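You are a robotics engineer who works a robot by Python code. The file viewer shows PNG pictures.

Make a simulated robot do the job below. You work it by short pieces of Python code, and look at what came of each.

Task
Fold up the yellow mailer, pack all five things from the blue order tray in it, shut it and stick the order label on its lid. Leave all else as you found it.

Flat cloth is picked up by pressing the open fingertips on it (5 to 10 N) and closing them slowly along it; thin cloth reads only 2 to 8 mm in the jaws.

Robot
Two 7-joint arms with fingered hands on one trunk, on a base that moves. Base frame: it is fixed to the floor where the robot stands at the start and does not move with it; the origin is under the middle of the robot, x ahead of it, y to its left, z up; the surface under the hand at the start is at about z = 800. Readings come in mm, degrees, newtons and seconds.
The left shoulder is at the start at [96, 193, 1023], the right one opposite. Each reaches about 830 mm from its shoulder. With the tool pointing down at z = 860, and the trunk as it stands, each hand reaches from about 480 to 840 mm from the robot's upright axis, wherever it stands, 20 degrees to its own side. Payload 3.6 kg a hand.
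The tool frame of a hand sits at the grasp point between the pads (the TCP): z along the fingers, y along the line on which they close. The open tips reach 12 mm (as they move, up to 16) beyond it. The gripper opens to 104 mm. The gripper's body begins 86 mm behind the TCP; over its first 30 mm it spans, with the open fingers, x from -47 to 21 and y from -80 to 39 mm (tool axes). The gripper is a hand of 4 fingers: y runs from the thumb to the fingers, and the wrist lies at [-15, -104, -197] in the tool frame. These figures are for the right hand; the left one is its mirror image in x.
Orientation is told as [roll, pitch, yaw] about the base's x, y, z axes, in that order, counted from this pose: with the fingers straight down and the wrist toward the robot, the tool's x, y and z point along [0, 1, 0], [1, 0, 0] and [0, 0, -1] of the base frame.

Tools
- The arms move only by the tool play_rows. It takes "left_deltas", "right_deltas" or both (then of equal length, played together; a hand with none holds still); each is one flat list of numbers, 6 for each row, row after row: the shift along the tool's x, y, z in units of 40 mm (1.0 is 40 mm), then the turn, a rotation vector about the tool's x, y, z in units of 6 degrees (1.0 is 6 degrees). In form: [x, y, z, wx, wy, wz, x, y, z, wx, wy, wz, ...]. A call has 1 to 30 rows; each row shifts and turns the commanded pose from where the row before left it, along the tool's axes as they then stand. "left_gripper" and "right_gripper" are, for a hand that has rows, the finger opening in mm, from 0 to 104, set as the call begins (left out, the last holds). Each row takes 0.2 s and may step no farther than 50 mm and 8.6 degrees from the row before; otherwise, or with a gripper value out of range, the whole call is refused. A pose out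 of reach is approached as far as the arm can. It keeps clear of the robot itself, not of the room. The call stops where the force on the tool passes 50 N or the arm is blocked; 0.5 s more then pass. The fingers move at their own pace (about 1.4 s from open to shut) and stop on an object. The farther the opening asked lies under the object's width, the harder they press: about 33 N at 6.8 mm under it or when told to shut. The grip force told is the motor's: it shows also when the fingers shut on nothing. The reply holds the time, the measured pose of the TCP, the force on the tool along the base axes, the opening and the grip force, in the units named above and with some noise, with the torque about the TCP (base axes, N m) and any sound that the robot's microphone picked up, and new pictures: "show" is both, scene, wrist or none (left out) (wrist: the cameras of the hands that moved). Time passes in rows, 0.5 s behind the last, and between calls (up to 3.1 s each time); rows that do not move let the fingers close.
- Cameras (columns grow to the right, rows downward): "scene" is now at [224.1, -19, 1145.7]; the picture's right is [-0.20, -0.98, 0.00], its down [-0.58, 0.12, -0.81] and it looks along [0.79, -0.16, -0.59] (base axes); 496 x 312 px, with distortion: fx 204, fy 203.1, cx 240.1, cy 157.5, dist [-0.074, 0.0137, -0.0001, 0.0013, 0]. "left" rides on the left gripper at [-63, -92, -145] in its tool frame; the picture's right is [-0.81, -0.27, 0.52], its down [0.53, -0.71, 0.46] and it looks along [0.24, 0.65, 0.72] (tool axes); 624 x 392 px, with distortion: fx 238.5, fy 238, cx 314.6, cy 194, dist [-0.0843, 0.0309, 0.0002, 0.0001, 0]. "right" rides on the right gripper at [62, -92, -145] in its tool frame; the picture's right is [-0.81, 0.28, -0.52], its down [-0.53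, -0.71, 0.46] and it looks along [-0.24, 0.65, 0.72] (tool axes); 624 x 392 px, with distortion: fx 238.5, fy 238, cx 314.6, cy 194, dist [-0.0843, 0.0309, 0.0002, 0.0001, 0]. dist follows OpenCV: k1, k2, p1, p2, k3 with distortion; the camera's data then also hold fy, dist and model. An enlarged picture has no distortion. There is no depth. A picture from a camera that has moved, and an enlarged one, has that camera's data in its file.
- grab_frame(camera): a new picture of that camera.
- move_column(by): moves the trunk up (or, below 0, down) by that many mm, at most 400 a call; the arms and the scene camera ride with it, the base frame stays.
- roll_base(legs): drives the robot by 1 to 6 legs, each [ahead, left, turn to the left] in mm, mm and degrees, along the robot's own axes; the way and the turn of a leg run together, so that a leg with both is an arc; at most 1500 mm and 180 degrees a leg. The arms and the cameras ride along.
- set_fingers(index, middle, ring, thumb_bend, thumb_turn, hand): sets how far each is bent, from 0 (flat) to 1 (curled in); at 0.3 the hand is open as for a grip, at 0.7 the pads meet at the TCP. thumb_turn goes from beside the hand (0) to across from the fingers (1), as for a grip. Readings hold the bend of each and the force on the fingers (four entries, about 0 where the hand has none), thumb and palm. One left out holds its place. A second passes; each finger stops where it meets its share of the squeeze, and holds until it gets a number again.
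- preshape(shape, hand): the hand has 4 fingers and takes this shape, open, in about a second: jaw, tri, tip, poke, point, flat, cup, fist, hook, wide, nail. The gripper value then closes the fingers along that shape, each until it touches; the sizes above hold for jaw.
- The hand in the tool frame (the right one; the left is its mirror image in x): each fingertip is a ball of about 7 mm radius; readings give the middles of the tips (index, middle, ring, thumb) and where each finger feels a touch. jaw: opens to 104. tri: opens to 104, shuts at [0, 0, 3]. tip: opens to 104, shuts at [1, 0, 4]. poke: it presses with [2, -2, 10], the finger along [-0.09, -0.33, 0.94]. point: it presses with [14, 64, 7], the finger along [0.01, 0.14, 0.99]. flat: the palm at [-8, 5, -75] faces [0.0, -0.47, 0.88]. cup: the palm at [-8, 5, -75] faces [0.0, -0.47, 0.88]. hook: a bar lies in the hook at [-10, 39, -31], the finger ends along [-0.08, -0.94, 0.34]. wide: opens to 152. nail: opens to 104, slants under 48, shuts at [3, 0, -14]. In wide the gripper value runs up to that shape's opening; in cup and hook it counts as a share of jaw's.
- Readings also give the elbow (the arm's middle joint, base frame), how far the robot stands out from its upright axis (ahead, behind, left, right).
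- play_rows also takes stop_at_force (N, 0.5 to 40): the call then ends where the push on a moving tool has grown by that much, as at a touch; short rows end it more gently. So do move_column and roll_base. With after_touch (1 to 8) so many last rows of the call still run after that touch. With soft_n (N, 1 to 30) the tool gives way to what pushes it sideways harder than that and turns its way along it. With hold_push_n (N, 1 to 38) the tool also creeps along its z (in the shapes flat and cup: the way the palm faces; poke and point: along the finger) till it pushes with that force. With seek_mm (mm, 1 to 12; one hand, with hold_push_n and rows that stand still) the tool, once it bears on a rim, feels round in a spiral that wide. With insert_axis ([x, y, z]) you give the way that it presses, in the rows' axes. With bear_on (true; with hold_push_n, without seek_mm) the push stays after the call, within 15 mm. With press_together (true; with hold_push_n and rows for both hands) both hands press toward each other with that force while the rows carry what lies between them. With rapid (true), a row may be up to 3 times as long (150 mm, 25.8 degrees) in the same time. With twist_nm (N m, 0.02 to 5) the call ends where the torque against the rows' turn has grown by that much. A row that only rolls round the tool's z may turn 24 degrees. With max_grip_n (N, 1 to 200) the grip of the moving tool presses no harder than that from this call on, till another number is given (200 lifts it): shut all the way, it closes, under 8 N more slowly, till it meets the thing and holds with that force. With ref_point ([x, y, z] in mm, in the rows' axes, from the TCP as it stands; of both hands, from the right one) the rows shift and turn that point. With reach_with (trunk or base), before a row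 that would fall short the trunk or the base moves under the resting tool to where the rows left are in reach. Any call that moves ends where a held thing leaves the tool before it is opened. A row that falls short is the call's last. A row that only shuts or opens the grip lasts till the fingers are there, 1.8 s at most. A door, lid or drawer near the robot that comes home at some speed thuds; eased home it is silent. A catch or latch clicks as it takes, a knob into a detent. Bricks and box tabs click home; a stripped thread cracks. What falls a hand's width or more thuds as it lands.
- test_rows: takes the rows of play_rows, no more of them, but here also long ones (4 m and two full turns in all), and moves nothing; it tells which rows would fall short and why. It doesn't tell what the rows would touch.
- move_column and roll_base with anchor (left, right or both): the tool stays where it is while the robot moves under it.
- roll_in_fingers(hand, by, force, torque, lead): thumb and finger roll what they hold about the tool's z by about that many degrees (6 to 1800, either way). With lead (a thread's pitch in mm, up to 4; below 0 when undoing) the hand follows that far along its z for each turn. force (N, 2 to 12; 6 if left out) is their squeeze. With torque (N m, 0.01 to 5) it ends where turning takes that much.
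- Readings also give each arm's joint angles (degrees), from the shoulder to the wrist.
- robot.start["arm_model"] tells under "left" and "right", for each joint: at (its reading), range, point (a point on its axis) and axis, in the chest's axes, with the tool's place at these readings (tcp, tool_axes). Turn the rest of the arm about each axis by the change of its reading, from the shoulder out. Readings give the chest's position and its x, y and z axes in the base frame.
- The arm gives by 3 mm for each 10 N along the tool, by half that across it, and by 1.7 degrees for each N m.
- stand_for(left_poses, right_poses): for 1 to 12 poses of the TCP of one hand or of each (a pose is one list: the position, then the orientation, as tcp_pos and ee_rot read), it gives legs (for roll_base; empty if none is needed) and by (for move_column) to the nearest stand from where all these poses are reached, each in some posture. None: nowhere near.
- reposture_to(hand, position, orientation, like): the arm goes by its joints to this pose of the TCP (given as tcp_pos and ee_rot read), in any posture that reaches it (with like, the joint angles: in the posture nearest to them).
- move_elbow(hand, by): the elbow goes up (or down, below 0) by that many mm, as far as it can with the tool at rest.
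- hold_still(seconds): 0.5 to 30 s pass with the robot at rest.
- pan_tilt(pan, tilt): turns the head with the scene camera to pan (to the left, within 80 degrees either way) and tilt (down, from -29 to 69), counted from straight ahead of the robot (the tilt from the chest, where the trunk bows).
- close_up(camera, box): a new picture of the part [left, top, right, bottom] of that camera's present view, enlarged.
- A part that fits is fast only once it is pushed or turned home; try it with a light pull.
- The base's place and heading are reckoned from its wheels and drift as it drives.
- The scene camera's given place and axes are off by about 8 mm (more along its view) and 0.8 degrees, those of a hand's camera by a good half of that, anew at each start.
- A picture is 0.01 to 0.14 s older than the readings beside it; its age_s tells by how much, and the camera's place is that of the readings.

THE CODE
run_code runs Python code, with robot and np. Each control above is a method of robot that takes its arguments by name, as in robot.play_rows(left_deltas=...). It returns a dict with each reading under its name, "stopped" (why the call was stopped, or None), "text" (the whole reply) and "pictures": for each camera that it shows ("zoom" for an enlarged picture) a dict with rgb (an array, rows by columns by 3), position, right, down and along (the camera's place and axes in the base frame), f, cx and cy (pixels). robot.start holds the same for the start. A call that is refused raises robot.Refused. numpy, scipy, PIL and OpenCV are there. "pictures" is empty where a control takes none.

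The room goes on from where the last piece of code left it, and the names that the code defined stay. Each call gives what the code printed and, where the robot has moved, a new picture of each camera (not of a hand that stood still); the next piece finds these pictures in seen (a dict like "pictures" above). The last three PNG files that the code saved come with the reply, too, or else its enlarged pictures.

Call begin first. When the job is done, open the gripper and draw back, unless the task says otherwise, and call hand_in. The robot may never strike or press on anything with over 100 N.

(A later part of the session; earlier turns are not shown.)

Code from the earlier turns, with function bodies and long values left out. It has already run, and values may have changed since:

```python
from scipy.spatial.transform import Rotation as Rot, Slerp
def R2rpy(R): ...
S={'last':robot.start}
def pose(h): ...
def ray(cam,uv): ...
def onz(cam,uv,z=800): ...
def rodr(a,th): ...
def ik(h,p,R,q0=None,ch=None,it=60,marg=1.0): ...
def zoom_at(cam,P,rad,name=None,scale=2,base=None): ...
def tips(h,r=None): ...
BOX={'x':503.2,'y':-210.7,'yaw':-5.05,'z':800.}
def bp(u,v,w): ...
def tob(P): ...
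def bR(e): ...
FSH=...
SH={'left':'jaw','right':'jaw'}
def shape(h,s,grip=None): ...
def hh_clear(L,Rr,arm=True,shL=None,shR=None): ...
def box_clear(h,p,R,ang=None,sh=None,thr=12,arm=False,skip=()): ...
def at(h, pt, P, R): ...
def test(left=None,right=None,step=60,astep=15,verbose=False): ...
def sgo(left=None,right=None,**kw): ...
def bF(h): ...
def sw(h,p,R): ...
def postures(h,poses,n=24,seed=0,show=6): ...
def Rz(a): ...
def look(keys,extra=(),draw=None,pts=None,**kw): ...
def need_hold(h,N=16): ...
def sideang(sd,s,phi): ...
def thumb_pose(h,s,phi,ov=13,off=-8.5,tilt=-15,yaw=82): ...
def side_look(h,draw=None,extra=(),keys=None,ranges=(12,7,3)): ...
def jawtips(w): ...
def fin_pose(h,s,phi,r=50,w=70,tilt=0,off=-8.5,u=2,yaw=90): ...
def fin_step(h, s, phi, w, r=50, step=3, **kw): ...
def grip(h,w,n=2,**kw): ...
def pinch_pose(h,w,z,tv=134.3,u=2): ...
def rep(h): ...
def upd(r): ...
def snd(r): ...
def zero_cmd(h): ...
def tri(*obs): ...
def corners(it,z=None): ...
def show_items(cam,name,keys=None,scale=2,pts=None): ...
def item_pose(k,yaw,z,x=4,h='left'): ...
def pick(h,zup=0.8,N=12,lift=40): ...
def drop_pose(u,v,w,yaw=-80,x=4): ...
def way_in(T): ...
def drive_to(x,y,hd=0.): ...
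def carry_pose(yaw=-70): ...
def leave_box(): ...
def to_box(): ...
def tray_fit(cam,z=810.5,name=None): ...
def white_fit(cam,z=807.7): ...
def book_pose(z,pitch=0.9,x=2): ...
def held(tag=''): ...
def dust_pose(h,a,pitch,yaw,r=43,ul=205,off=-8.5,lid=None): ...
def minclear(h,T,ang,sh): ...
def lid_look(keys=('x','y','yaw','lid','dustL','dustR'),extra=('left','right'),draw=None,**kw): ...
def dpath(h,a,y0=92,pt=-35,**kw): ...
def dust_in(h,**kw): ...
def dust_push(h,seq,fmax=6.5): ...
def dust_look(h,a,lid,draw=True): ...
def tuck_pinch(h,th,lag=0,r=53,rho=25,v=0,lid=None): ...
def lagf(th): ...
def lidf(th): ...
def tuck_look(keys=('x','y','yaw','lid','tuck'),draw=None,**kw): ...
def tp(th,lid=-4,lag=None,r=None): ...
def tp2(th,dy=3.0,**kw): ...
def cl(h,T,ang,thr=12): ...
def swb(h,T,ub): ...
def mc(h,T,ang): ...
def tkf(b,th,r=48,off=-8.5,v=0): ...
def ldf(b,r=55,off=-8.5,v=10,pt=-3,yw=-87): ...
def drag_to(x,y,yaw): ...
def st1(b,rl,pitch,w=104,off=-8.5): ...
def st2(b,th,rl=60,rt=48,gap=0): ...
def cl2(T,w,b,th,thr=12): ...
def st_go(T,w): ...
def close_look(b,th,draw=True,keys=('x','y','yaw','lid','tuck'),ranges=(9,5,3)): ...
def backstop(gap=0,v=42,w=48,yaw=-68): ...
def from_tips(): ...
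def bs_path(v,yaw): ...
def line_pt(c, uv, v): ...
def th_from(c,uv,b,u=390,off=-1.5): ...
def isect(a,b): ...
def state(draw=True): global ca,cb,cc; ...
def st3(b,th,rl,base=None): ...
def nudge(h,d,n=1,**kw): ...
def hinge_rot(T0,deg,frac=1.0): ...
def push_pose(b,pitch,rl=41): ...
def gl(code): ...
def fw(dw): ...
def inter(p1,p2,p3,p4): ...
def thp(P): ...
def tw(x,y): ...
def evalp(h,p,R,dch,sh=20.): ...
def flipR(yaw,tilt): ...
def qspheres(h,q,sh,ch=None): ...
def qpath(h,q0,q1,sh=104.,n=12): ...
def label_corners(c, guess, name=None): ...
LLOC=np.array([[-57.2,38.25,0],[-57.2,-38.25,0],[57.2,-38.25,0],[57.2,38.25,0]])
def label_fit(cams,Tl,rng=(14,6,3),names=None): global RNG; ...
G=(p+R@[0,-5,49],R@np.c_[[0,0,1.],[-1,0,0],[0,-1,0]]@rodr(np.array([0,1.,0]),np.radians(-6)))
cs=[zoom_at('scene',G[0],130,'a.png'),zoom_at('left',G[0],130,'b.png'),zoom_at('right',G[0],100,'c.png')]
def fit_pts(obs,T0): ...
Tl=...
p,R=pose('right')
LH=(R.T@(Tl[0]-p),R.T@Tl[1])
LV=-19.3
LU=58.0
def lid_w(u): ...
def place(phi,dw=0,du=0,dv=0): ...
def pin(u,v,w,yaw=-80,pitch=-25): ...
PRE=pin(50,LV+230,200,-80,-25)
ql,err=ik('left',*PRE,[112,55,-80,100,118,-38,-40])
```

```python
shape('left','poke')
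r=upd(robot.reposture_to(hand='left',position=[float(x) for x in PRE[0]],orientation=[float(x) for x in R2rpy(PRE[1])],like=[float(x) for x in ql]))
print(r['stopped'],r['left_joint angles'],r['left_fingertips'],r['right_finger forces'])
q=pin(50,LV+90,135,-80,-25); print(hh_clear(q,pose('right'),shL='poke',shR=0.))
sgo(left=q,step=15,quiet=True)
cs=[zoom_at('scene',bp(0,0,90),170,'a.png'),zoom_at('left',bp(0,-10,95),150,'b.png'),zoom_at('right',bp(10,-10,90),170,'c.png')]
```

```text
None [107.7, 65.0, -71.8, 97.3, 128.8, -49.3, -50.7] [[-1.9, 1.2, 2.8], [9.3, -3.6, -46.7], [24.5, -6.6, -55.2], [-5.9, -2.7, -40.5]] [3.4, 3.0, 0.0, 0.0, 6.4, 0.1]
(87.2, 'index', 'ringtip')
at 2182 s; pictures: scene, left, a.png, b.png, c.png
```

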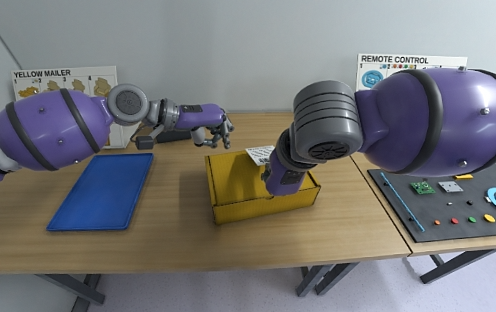

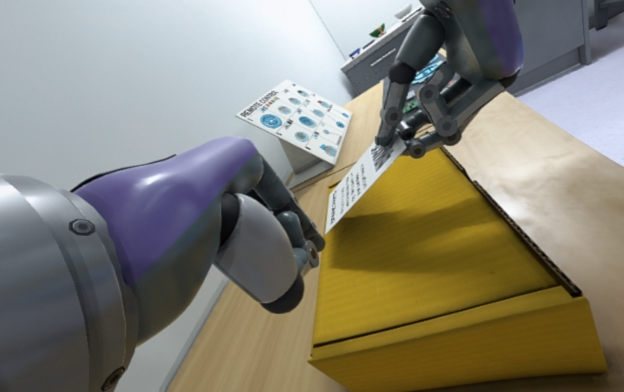

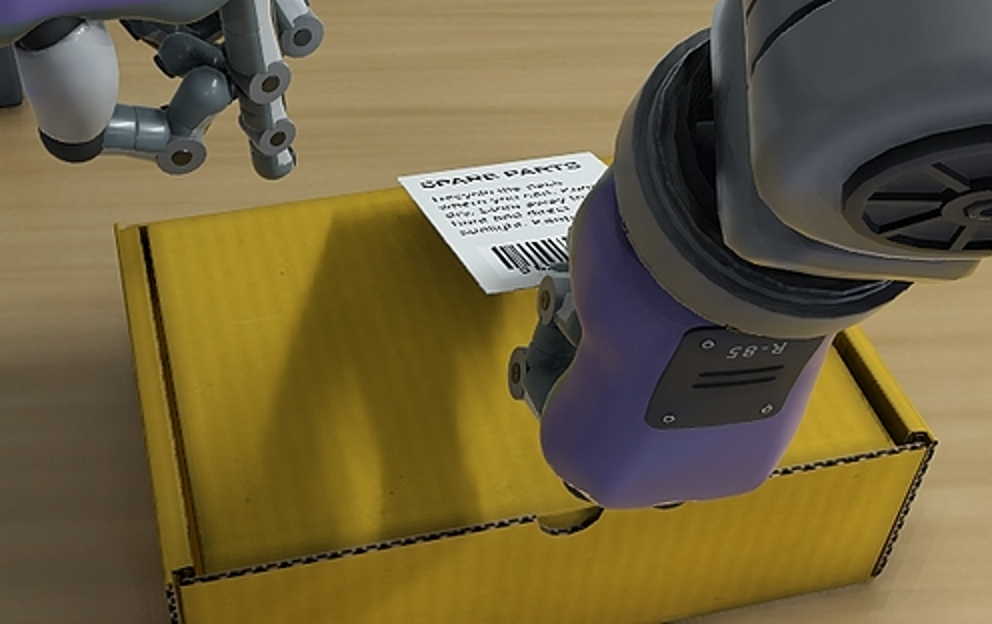

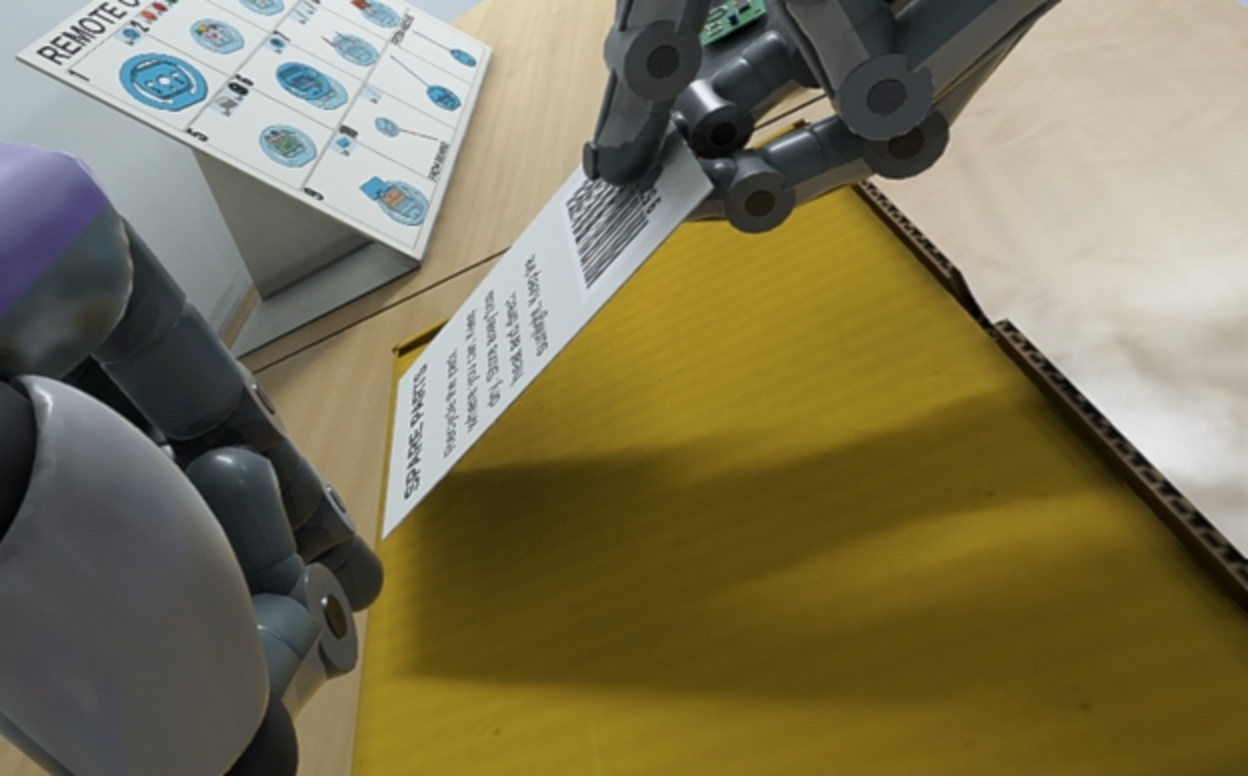

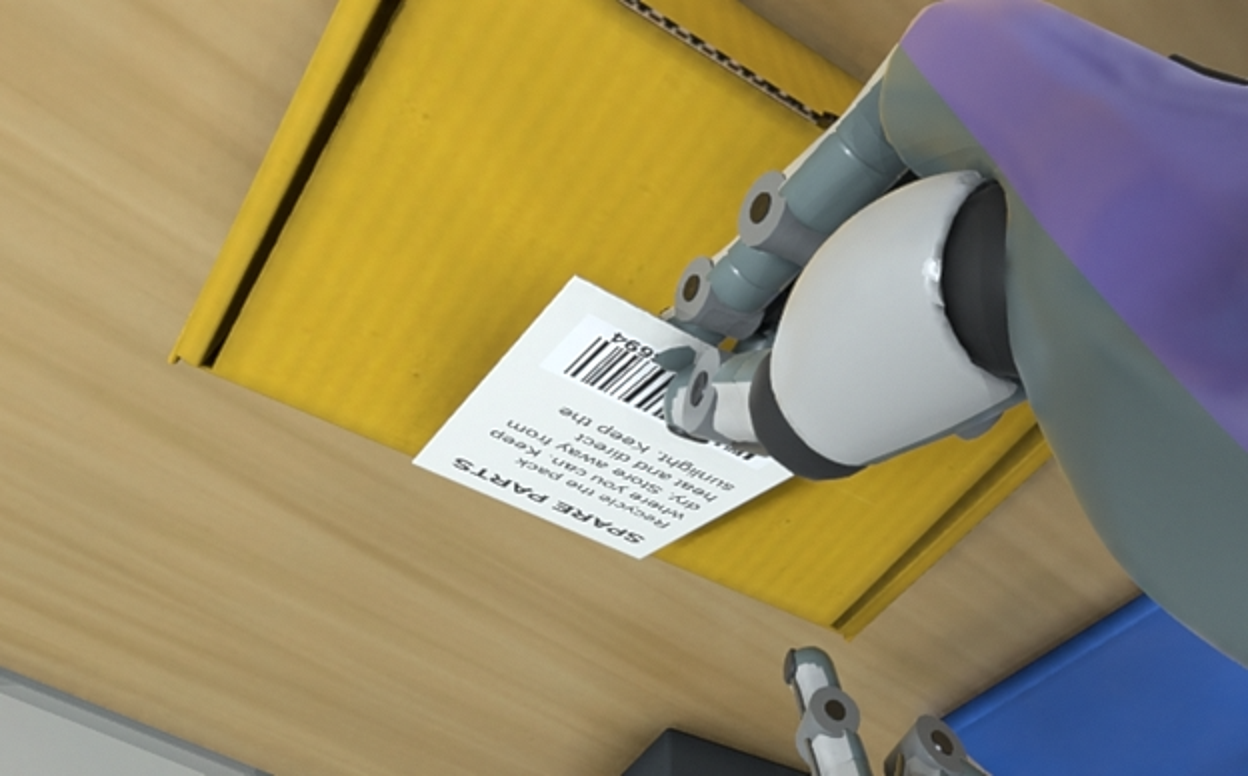

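```python
p,R=pose('right'); G=(p+R@LH[0],R@LH[1])
Tl=fit_pts([(cs[0],0,(487,294)),(cs[0],3,(398,177)),(cs[0],2,(591,152)),(cs[1],0,(715,187)),(cs[1],3,(383,539)),(cs[1],2,(400,379)),(cs[2],1,(575,276)),(cs[2],2,(412,461)),(cs[2],3,(640,559))],G)
print('pred',tob(G[0]+LLOC@G[1].T).round(1).tolist()); print('meas',tob(Tl[0]+LLOC@Tl[1].T).round(1).tolist())
print(Rot.from_matrix(Rz(-BOX['yaw'])@Tl[1]).as_euler('xyz',degrees=True))
for nm,obs in dict(lidBL=((cs[0],(146,226)),(cs[2],(832,628))),lidBR=((cs[1],(400,355)),(cs[2],(212,369))),sideBL=((cs[0],(116,224)),(cs[2],(849,639))),sideBR=((cs[1],(392,349)),(cs[2],(169,361))),
    labBL=((cs[0],(398,177)),(cs[1],(383,539)),(cs[2],(640,559))),labBR=((cs[0],(591,152)),(cs[1],(400,379)),(cs[2],(412,461)))).items():
    P,e=tri(*obs); print(nm,tob(P).round(1),round(e,1))
for c,uv in ((cs[0],(146,226)),(cs[2],(832,628)),(cs[2],(212,369))): print(tob(onz(c,(np.array([uv],float)+.5)/2-.5,880.3)[0]).round(1))
for uv in ((172,570),(936,441)): print(tob(onz(cs[0],(np.array([uv],float)+.5)/2-.5,880.3)[0]).round(1))
```

```text
res [2.1 2.2 1.5 1.7 0.2 0.9 1.5 2.4 1.5]
pred [[-47.6, 22.5, 147.0], [-47.4, -54.0, 147.0], [58.6, -53.7, 104.0], [58.4, 22.8, 104.0]]
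meas [[-46.4, 21.6, 146.7], [-46.4, -54.9, 145.5], [60.0, -54.3, 103.5], [60.0, 22.1, 104.7]]
[ 0.9 21.5  0.3]
lidBL [ 75.4 113.8  85. ] 0.4
lidBR [  78.1 -112.7   82.2] 0.5
sideBL [ 79.2 124.7  83.9] 1.1
sideBR [  83.6 -124.3   80.5] 0.7
labBL [ 59.3  21.8 105.3] 1.8
labBR [ 59.6 -53.6 103.9] 1.9
[ 80.8 113.7  80.8]
[ 79.1 117.5  80.8]
[  78.7 -112.8   80.8]
[-76.6 122.8  80.8]
[ -80.6 -128.3   80.8]
at 2182 s; pictures: none, as the robot has not moved
```

```python
LH=(R.T@(Tl[0]-p),R.T@Tl[1])
def lab_now():
    p,R=pose('right'); return tob(p+R@LH[0]+LLOC@(R@LH[1]).T).round(1)
for dw in (10,6):
    sgo(right=place(22,dw,-2),step=4,astep=2,quiet=True); print(lab_now().tolist())
r=sgo(right=place(22,0.5,-2),step=1.5,astep=1,quiet=True,stop_at_force=2); print(lab_now().tolist(),S['last']['right_finger forces'],r['right_force'])
cs=[zoom_at('scene',bp(20,0,85),120,'a.png'),zoom_at('left',bp(10,-10,90),120,'b.png'),zoom_at('right',bp(10,-10,90),150,'c.png')]
```

```text
[[-50.3, 17.5, 135.5], [-50.2, -59.0, 135.4], [55.8, -58.8, 92.3], [55.7, 17.7, 92.4]]
[[-50.3, 18.5, 126.2], [-50.3, -58.0, 126.2], [55.6, -58.0, 82.8], [55.6, 18.5, 82.9]]
[[-50.3, 17.7, 124.9], [-50.3, -58.8, 125.0], [56.1, -58.9, 83.0], [56.1, 17.6, 82.8]] [3.4, 3.0, 0.1, 0.0, 6.6, 0.0] [0.4, 0.0, 0.8]
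at 2184 s; pictures: scene, right, a.png, b.png, c.png
```

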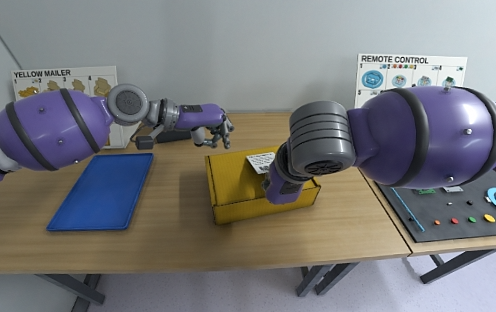

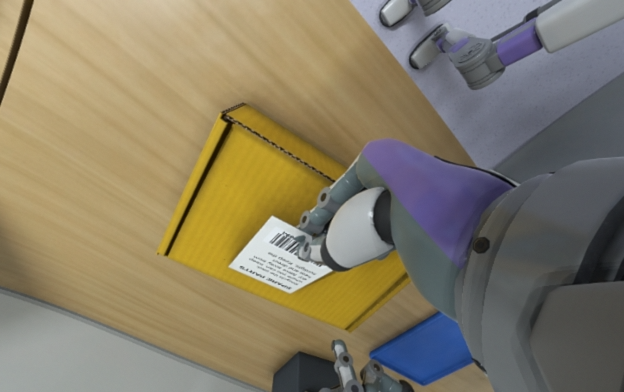

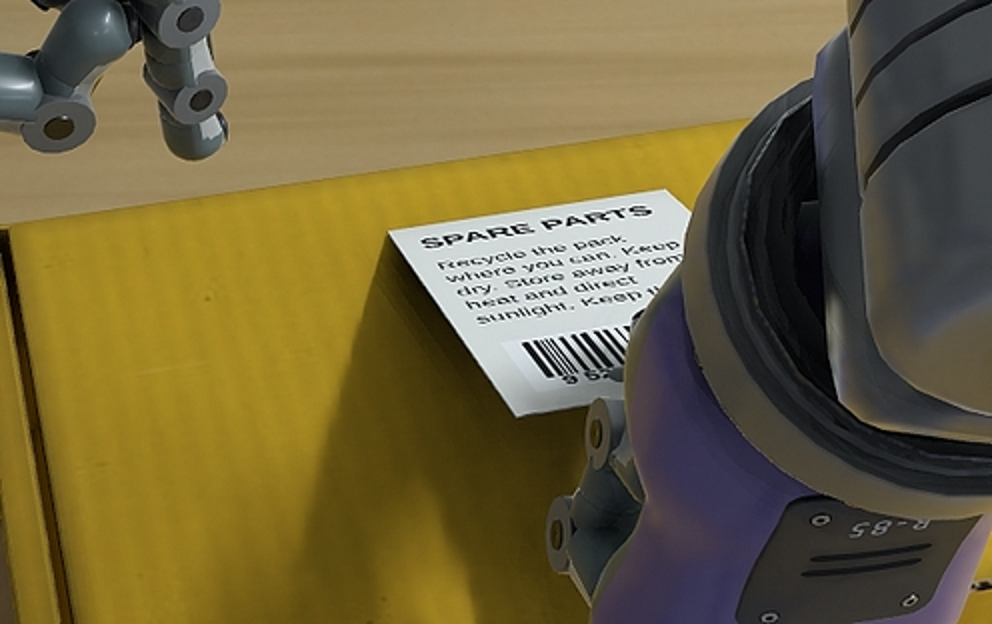

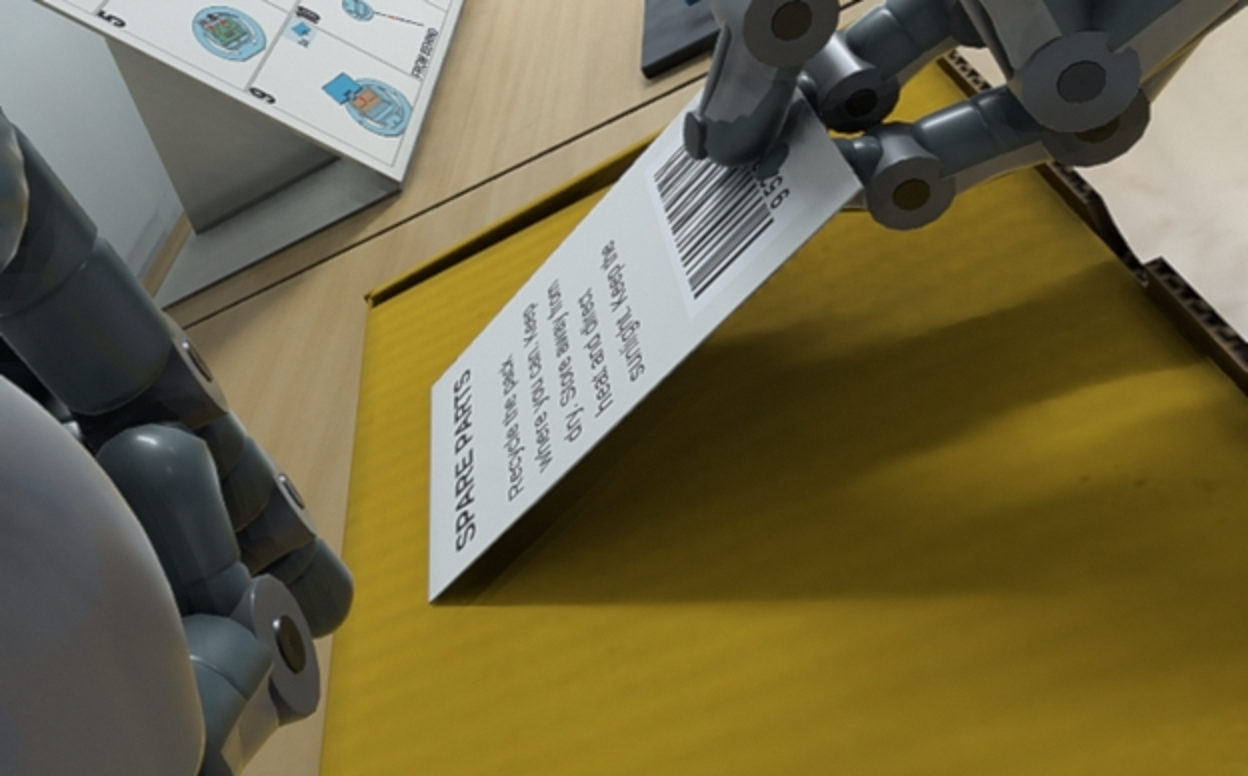

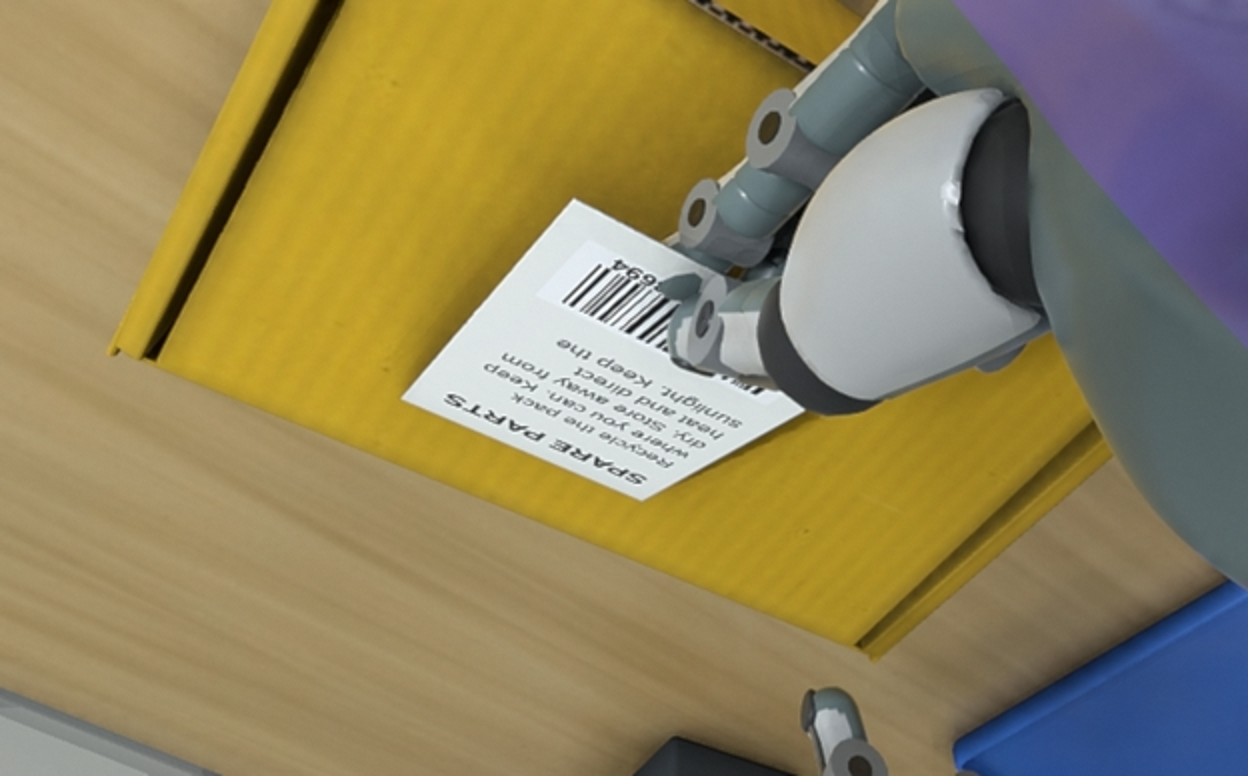

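```python
def onlid(c,uv,w=80.5): return tob(onz(c,(np.array([uv],float)+.5)/2-.5,BOX['z']+w)[0]).round(1)
print([onlid(cs[2],uv).tolist() for uv in ((157,362),(856,645),(401,398),(644,501))])
print([onlid(cs[1],uv).tolist() for uv in ((374,307),(432,388),(429,602))],[onlid(cs[0],uv).tolist() for uv in ((8,227),(387,231),(665,189))])
print(tob(tips('left'))[0],tob(tips('right')).round(1).tolist())
q=pin(49.5,LV,106,-80,-25); print(hh_clear(q,pose('right'),shL='poke',shR=0.))
sgo(left=[pin(52,LV+30,125,-80,-25),q],step=8,quiet=True); print(tob(tips('left'))[0])
cs=[zoom_at('scene',bp(20,0,85),120,'a.png'),zoom_at('left',bp(30,-10,90),100,'b.png'),zoom_at('right',bp(40,-20,90),110,'c.png')]
```

```text
[[80.3, -113.4, 80.5], [79.3, 117.3, 80.5], [58.3, -54.7, 80.5], [57.8, 22.1, 80.5]]
[[80.2, -115.4, 80.5], [58.9, -57.5, 80.5], [58.5, 17.9, 80.5]] [[81.8, 113.3, 80.5], [59.3, 17.6, 80.5], [59.7, -58.4, 80.5]]
[ 43.8  69.2 136.2] [[-38.5, -29.5, 112.5], [-39.7, -11.1, 113.6], [-94.6, 5.7, 153.4], [-35.8, -20.8, 123.8]]
(61.0, 'thumbtip', 'thumbtip')
[ 47.4 -19.9 106.3]
at 2187 s; pictures: scene, left, a.png, b.png, c.png
```

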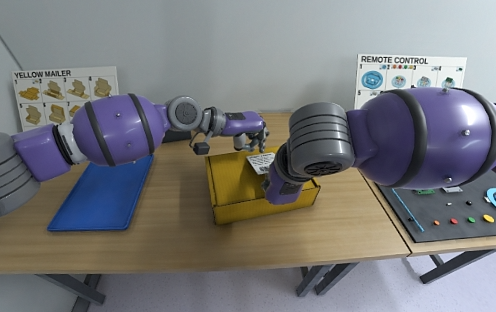

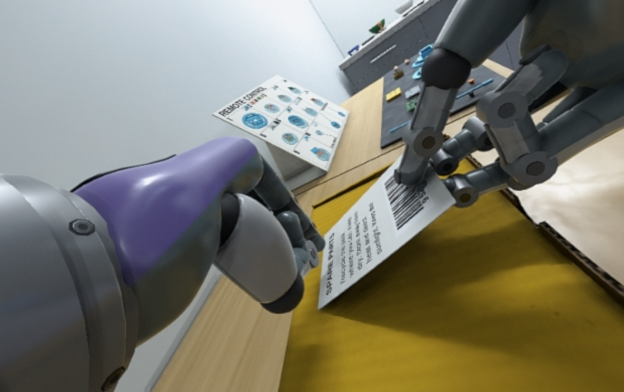

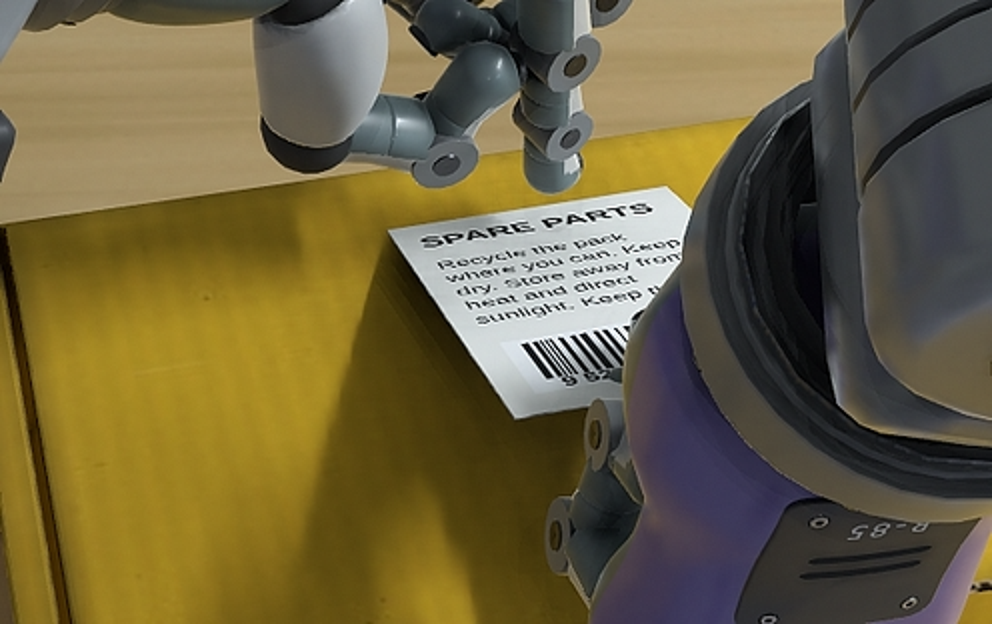

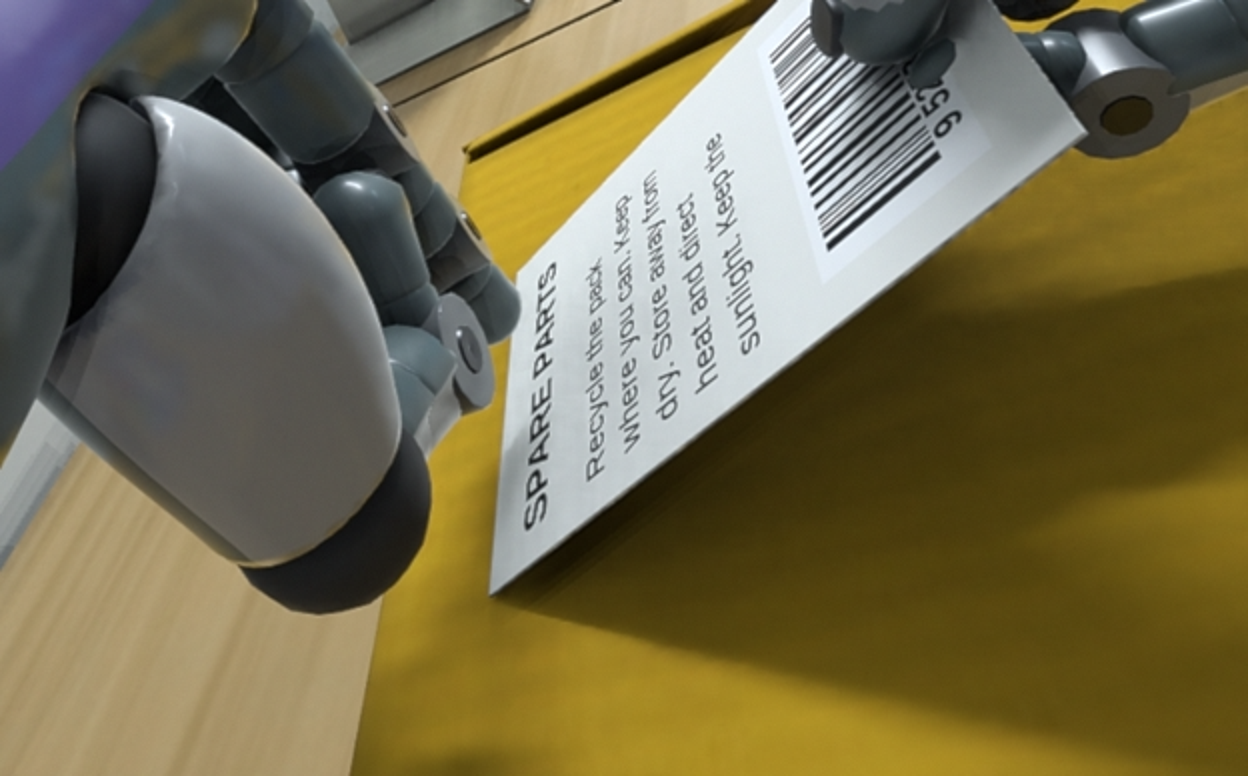

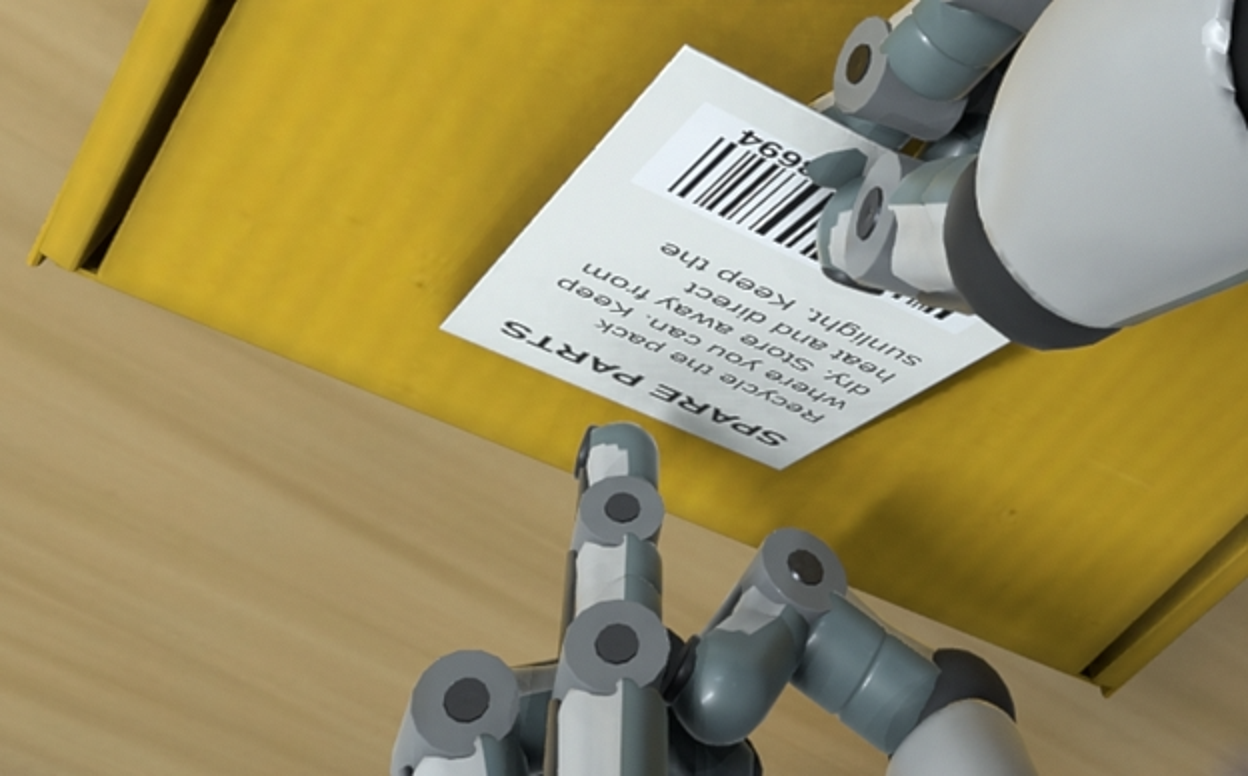

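```python
ftl=np.array(S['last']['left_fingertips'][0])
def pin(u,v,w,yaw=-80,pitch=-22): return at('left',ftl,bp(u,v,w),bR([0,pitch,yaw]))
sgo(left=pin(53,LV,99),step=3,quiet=True); print(tob(tips('left'))[0])
r=sgo(left=pin(53,LV,85),step=1,quiet=True,stop_at_force=1.8); print(tob(tips('left'))[0],S['last']['left_finger forces'],S['last']['right_finger forces'],bF('left'))
r=upd(robot.play_rows(left_deltas=[0]*48,hold_push_n=3,bear_on=True)); print(tob(tips('left'))[0],S['last']['left_finger forces'],S['last']['right_finger forces'],bF('left'),r.get('left_touch'))
cs=[zoom_at('scene',bp(20,0,85),120,'a.png'),zoom_at('left',bp(30,-10,90),100,'b.png'),zoom_at('right',bp(40,-20,90),110,'c.png')]
```

```text
[ 49.4 -20.3  99.3]
NOTE ["stopped in row 9 (left hand): the force on the tool changed by as much as was asked; the commanded pose now lies on the row's line, as far along as the tool got"]
[ 50.2 -18.4  91.3] [0.9, 0.0, 0.0, 0.1, 0.1, 0.0] [4.0, 2.2, 0.1, 0.0, 6.3, 0.0] [ 0.8 -0.7  0.7]
[ 51.3 -16.8  90.8] [2.6, 0.0, 0.0, 0.0, 0.0, 0.0] [4.3, 2.5, 0.0, 0.0, 6.3, 0.0] [ 1.  -0.9  2.4] [[-4.2, -0.5, 9.1], None, None, None]
at 2193 s; pictures: scene, left, a.png, b.png, c.png
```

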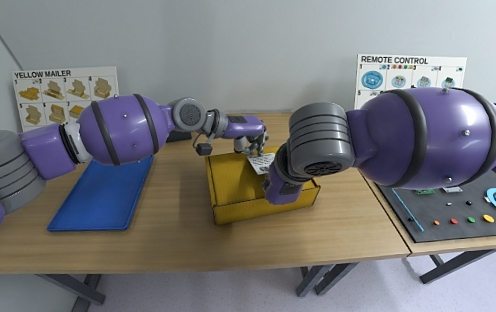

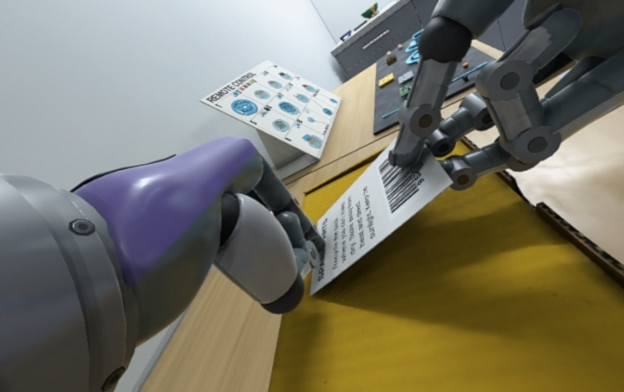

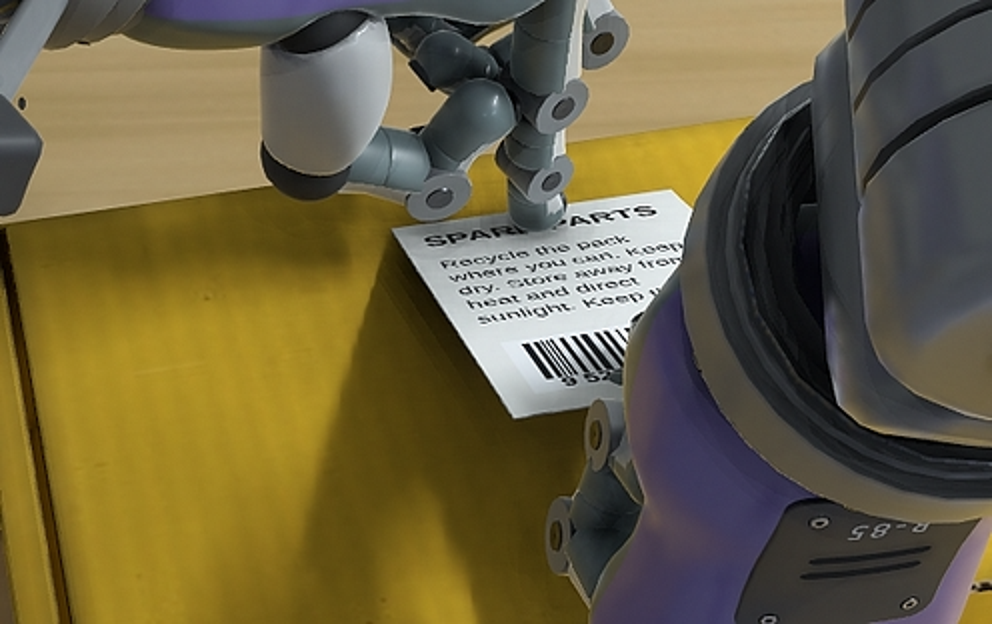

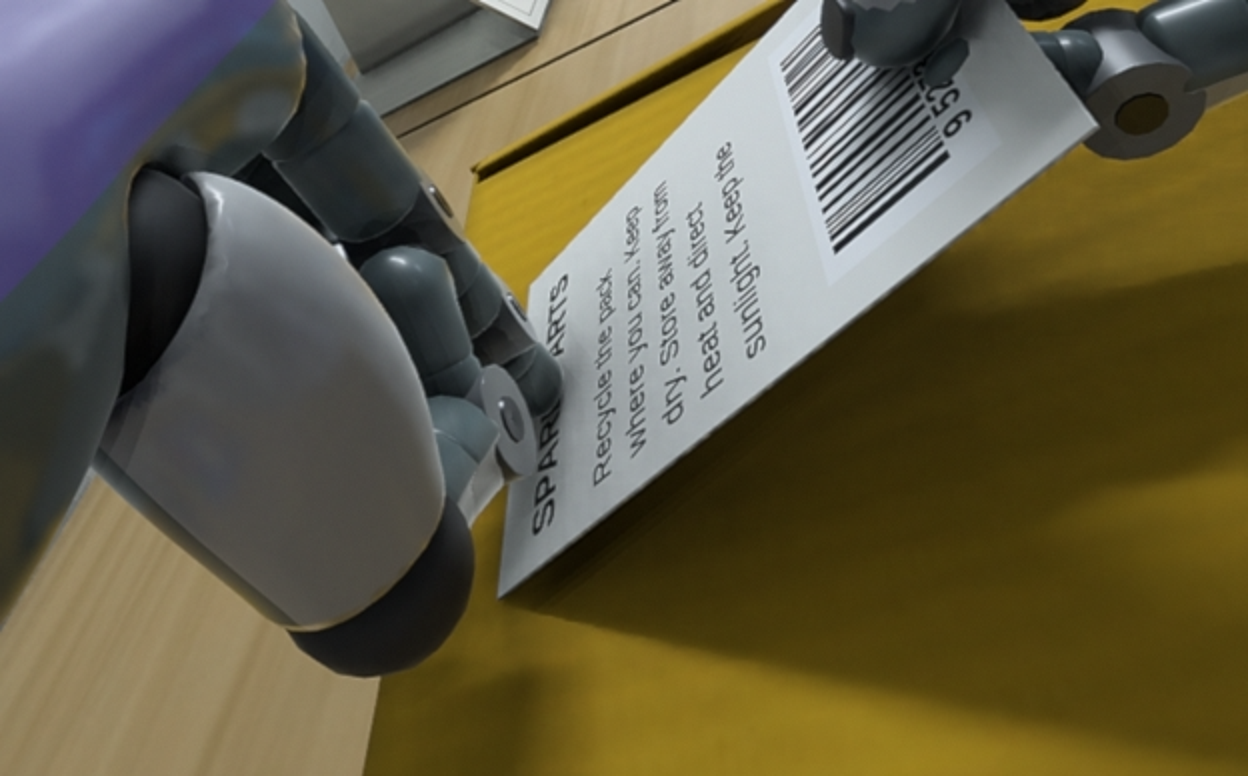

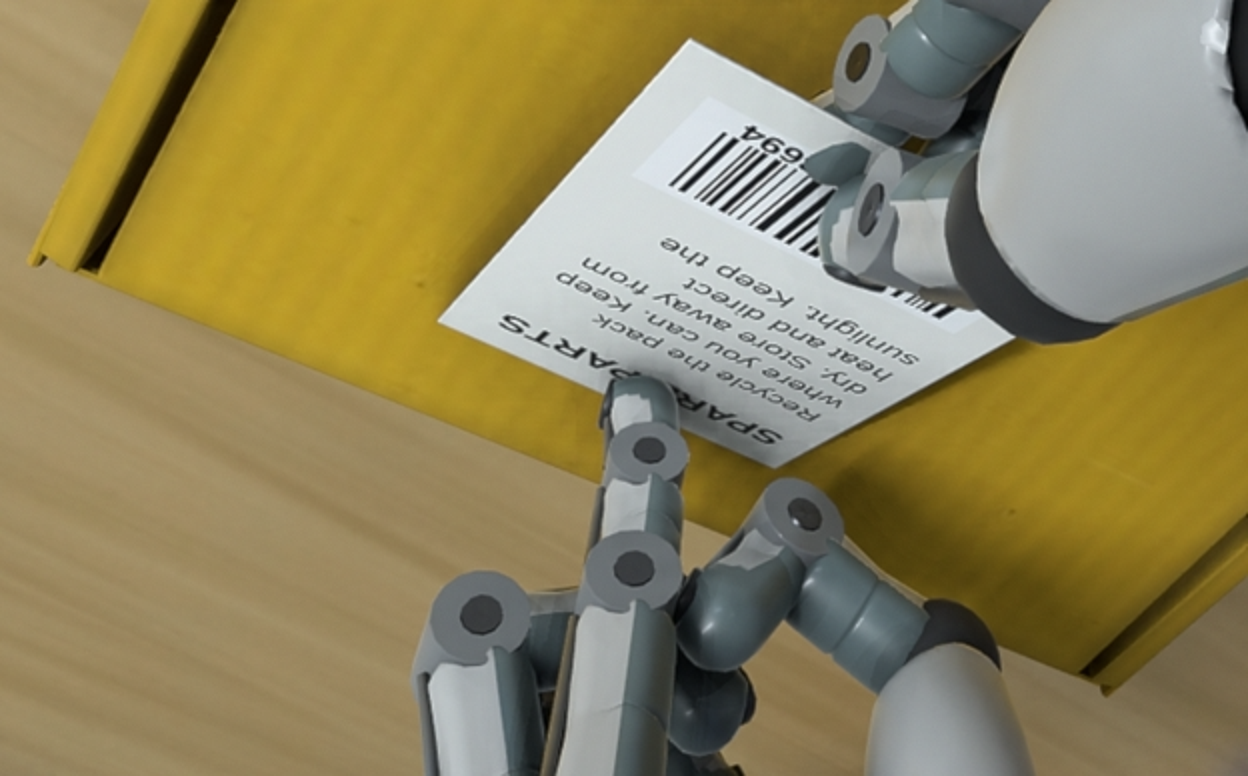

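```python
r=upd(robot.play_rows(right_deltas=[0]*30,right_gripper=14)); SH['right']=14.
print(tob(tips('right')).round(1).tolist(),S['last']['right_finger forces'],tob(tips('left'))[0],S['last']['left_finger forces'])
zoom_at('left',bp(0,-10,90),120,'a.png')
p,R=pose('right'); Rb=Rz(BOX['yaw'])
r=sgo(right=(p+Rb@[-14,0,-2],R),step=1.5,quiet=True,stop_at_force=3)
print(tob(tips('right')).round(1).tolist(),S['last']['right_finger forces'],tob(tips('left'))[0],S['last']['left_finger forces'])
zoom_at('left',bp(0,-10,90),120,'b.png'); cc=zoom_at('right',bp(10,-20,90),130,'c.png')
```

```text
[[-44.1, -28.3, 104.5], [-44.5, -10.0, 104.6], [-86.9, 4.3, 151.8], [-31.6, -21.4, 131.2]] [0.0, 0.2, 0.0, 0.0, 0.0, 0.0] [ 49.6 -21.6  89.1] [2.4, 0.0, 0.0, 0.0, 0.0, 0.1]
[[-57.5, -28.5, 103.5], [-58.0, -10.3, 103.6], [-100.4, 4.0, 150.8], [-45.1, -21.6, 130.2]] [0.0, 0.1, 0.0, 0.0, 0.0, 0.0] [ 51.2 -20.4  88. ] [2.1, 0.0, 0.0, 0.0, 0.0, 0.0]
at 2198 s; pictures: scene, right, a.png, b.png, c.png
```

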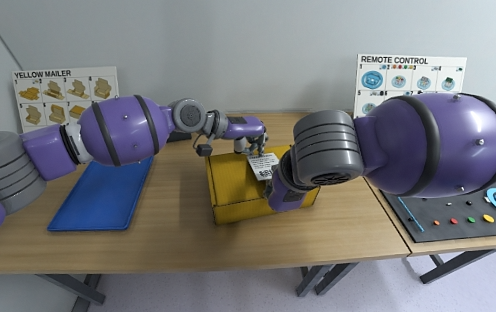

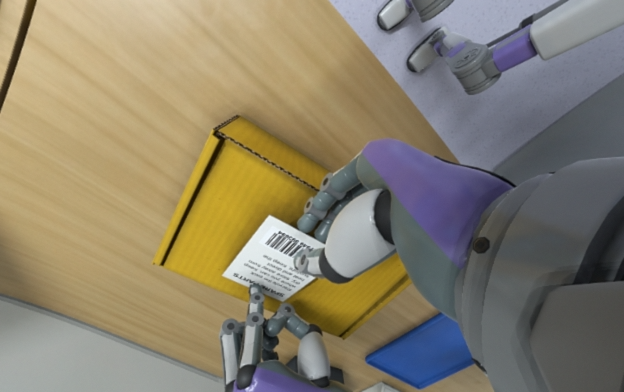

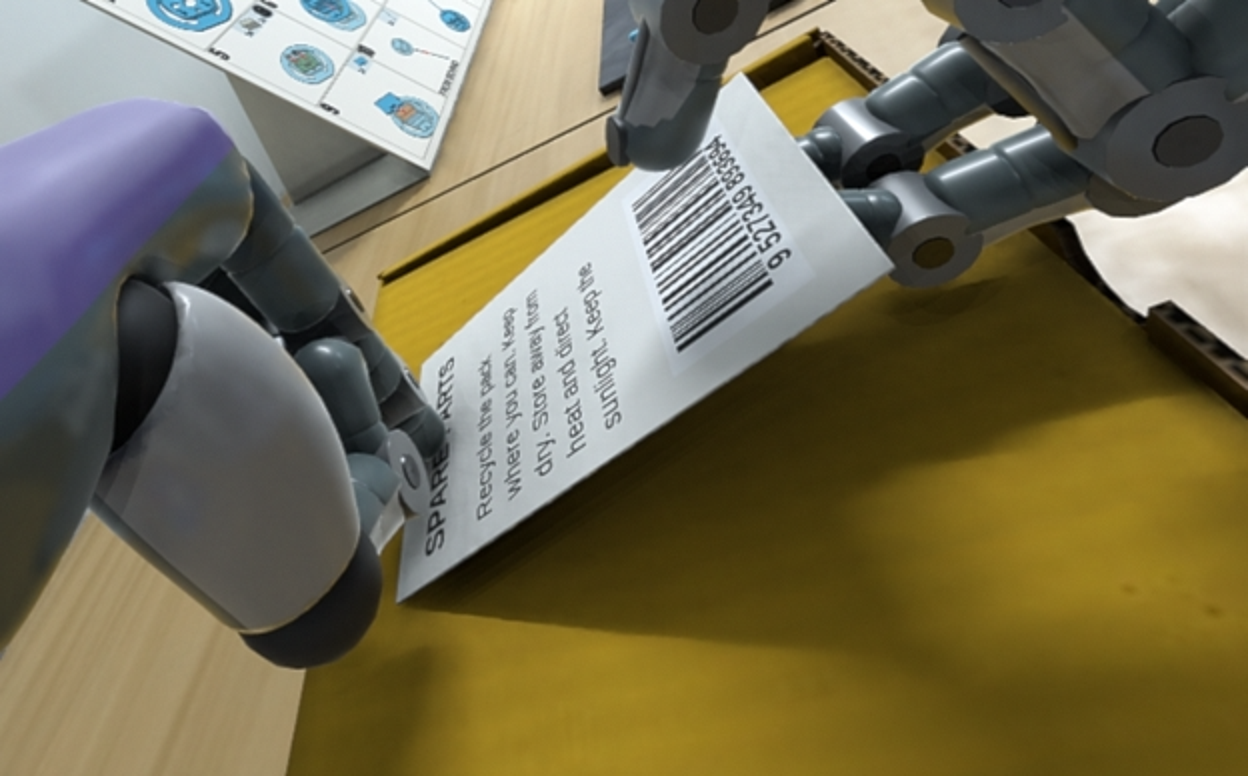

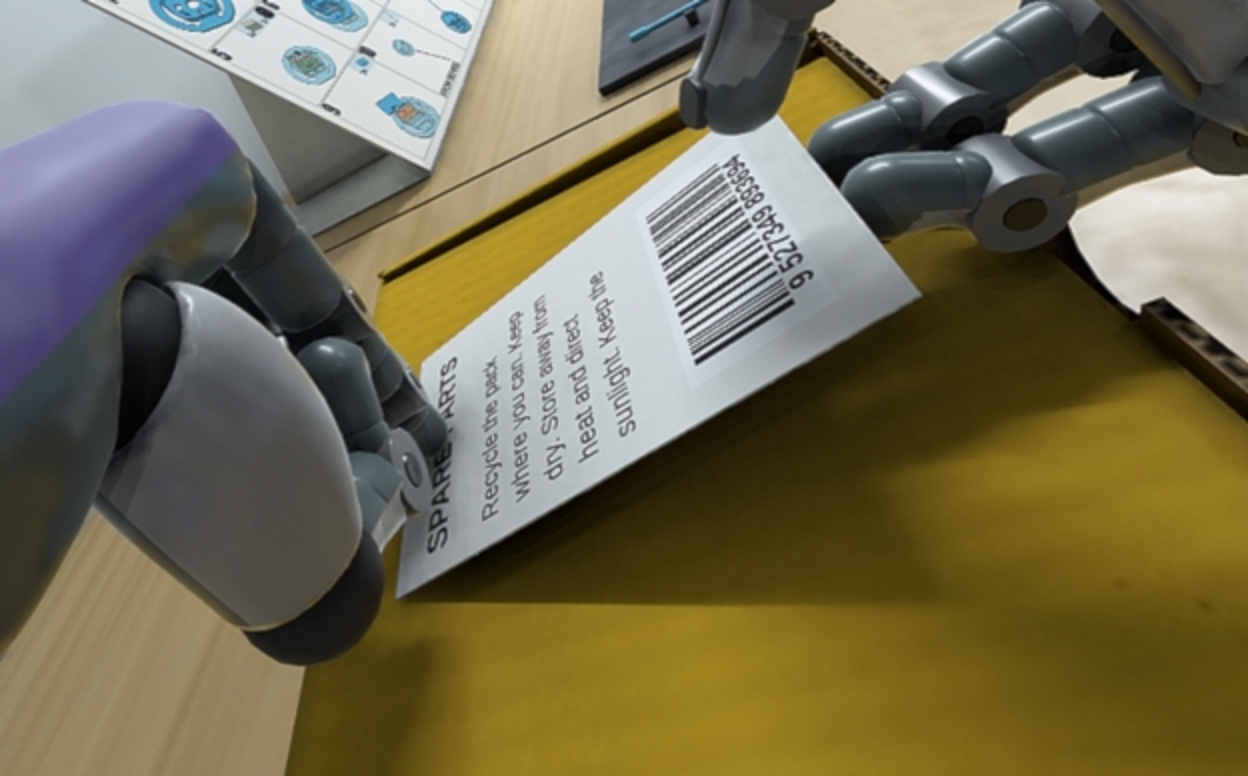

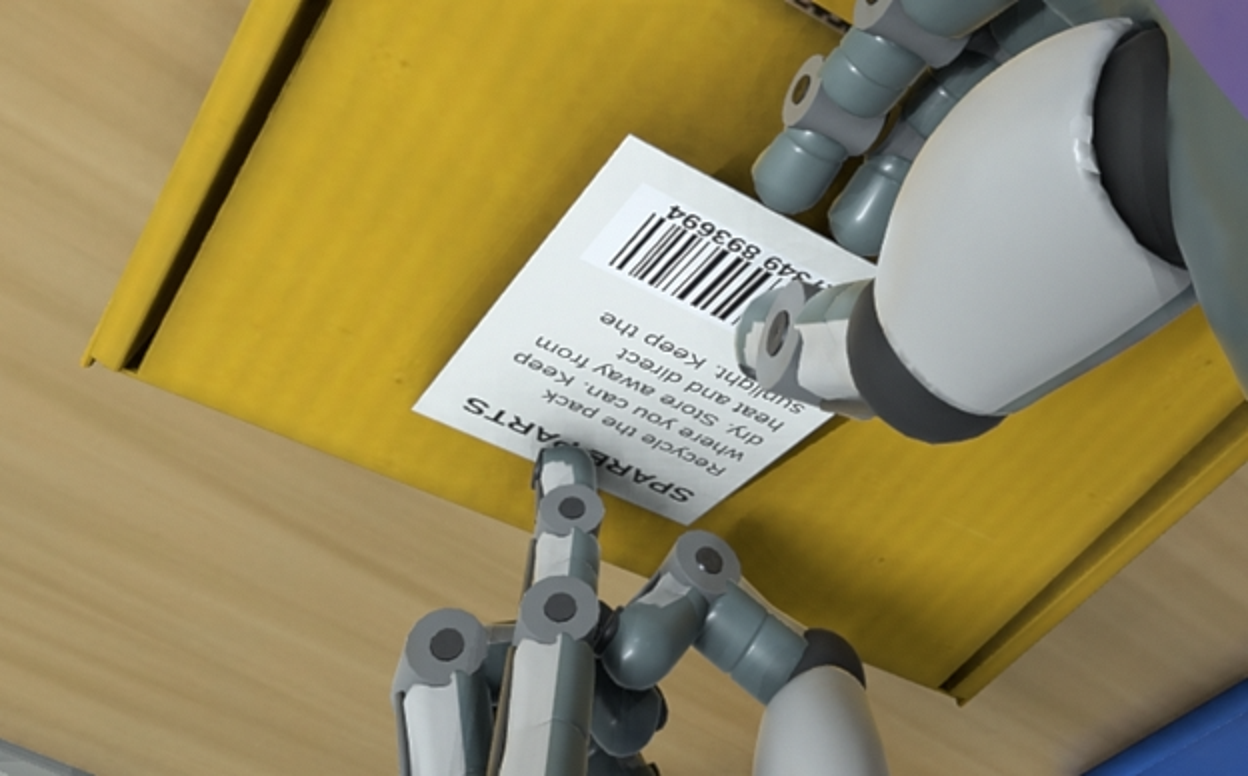

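```python
p,R=pose('right')
r=sgo(right=(p+Rb@[-10,0,-1],R),step=1,quiet=True,stop_at_force=3)
p,R=pose('right')
r=sgo(right=[(p+Rb@[-12,0,4],R),(p+Rb@[-22,0,40],R)],step=5,quiet=True)
print(tob(tips('right')).round(1).tolist(),S['last']['right_finger forces'],tob(tips('left'))[0],S['last']['left_finger forces'])
cs=[zoom_at('scene',bp(0,0,80),160,'a.png'),zoom_at('left',bp(0,-10,80),120,'b.png'),zoom_at('right',bp(0,-10,80),170,'c.png')]
```

```text
[[-90.6, -27.2, 141.4], [-90.1, -10.1, 142.5], [-133.5, 5.4, 188.7], [-78.2, -20.2, 168.1]] [0.0, 0.0, 0.1, 0.1, 0.1, 0.1] [ 49.7 -19.1  86. ] [2.7, 0.0, 0.0, 0.0, 0.1, 0.0]
at 2203 s; pictures: scene, right, a.png, b.png, c.png
```

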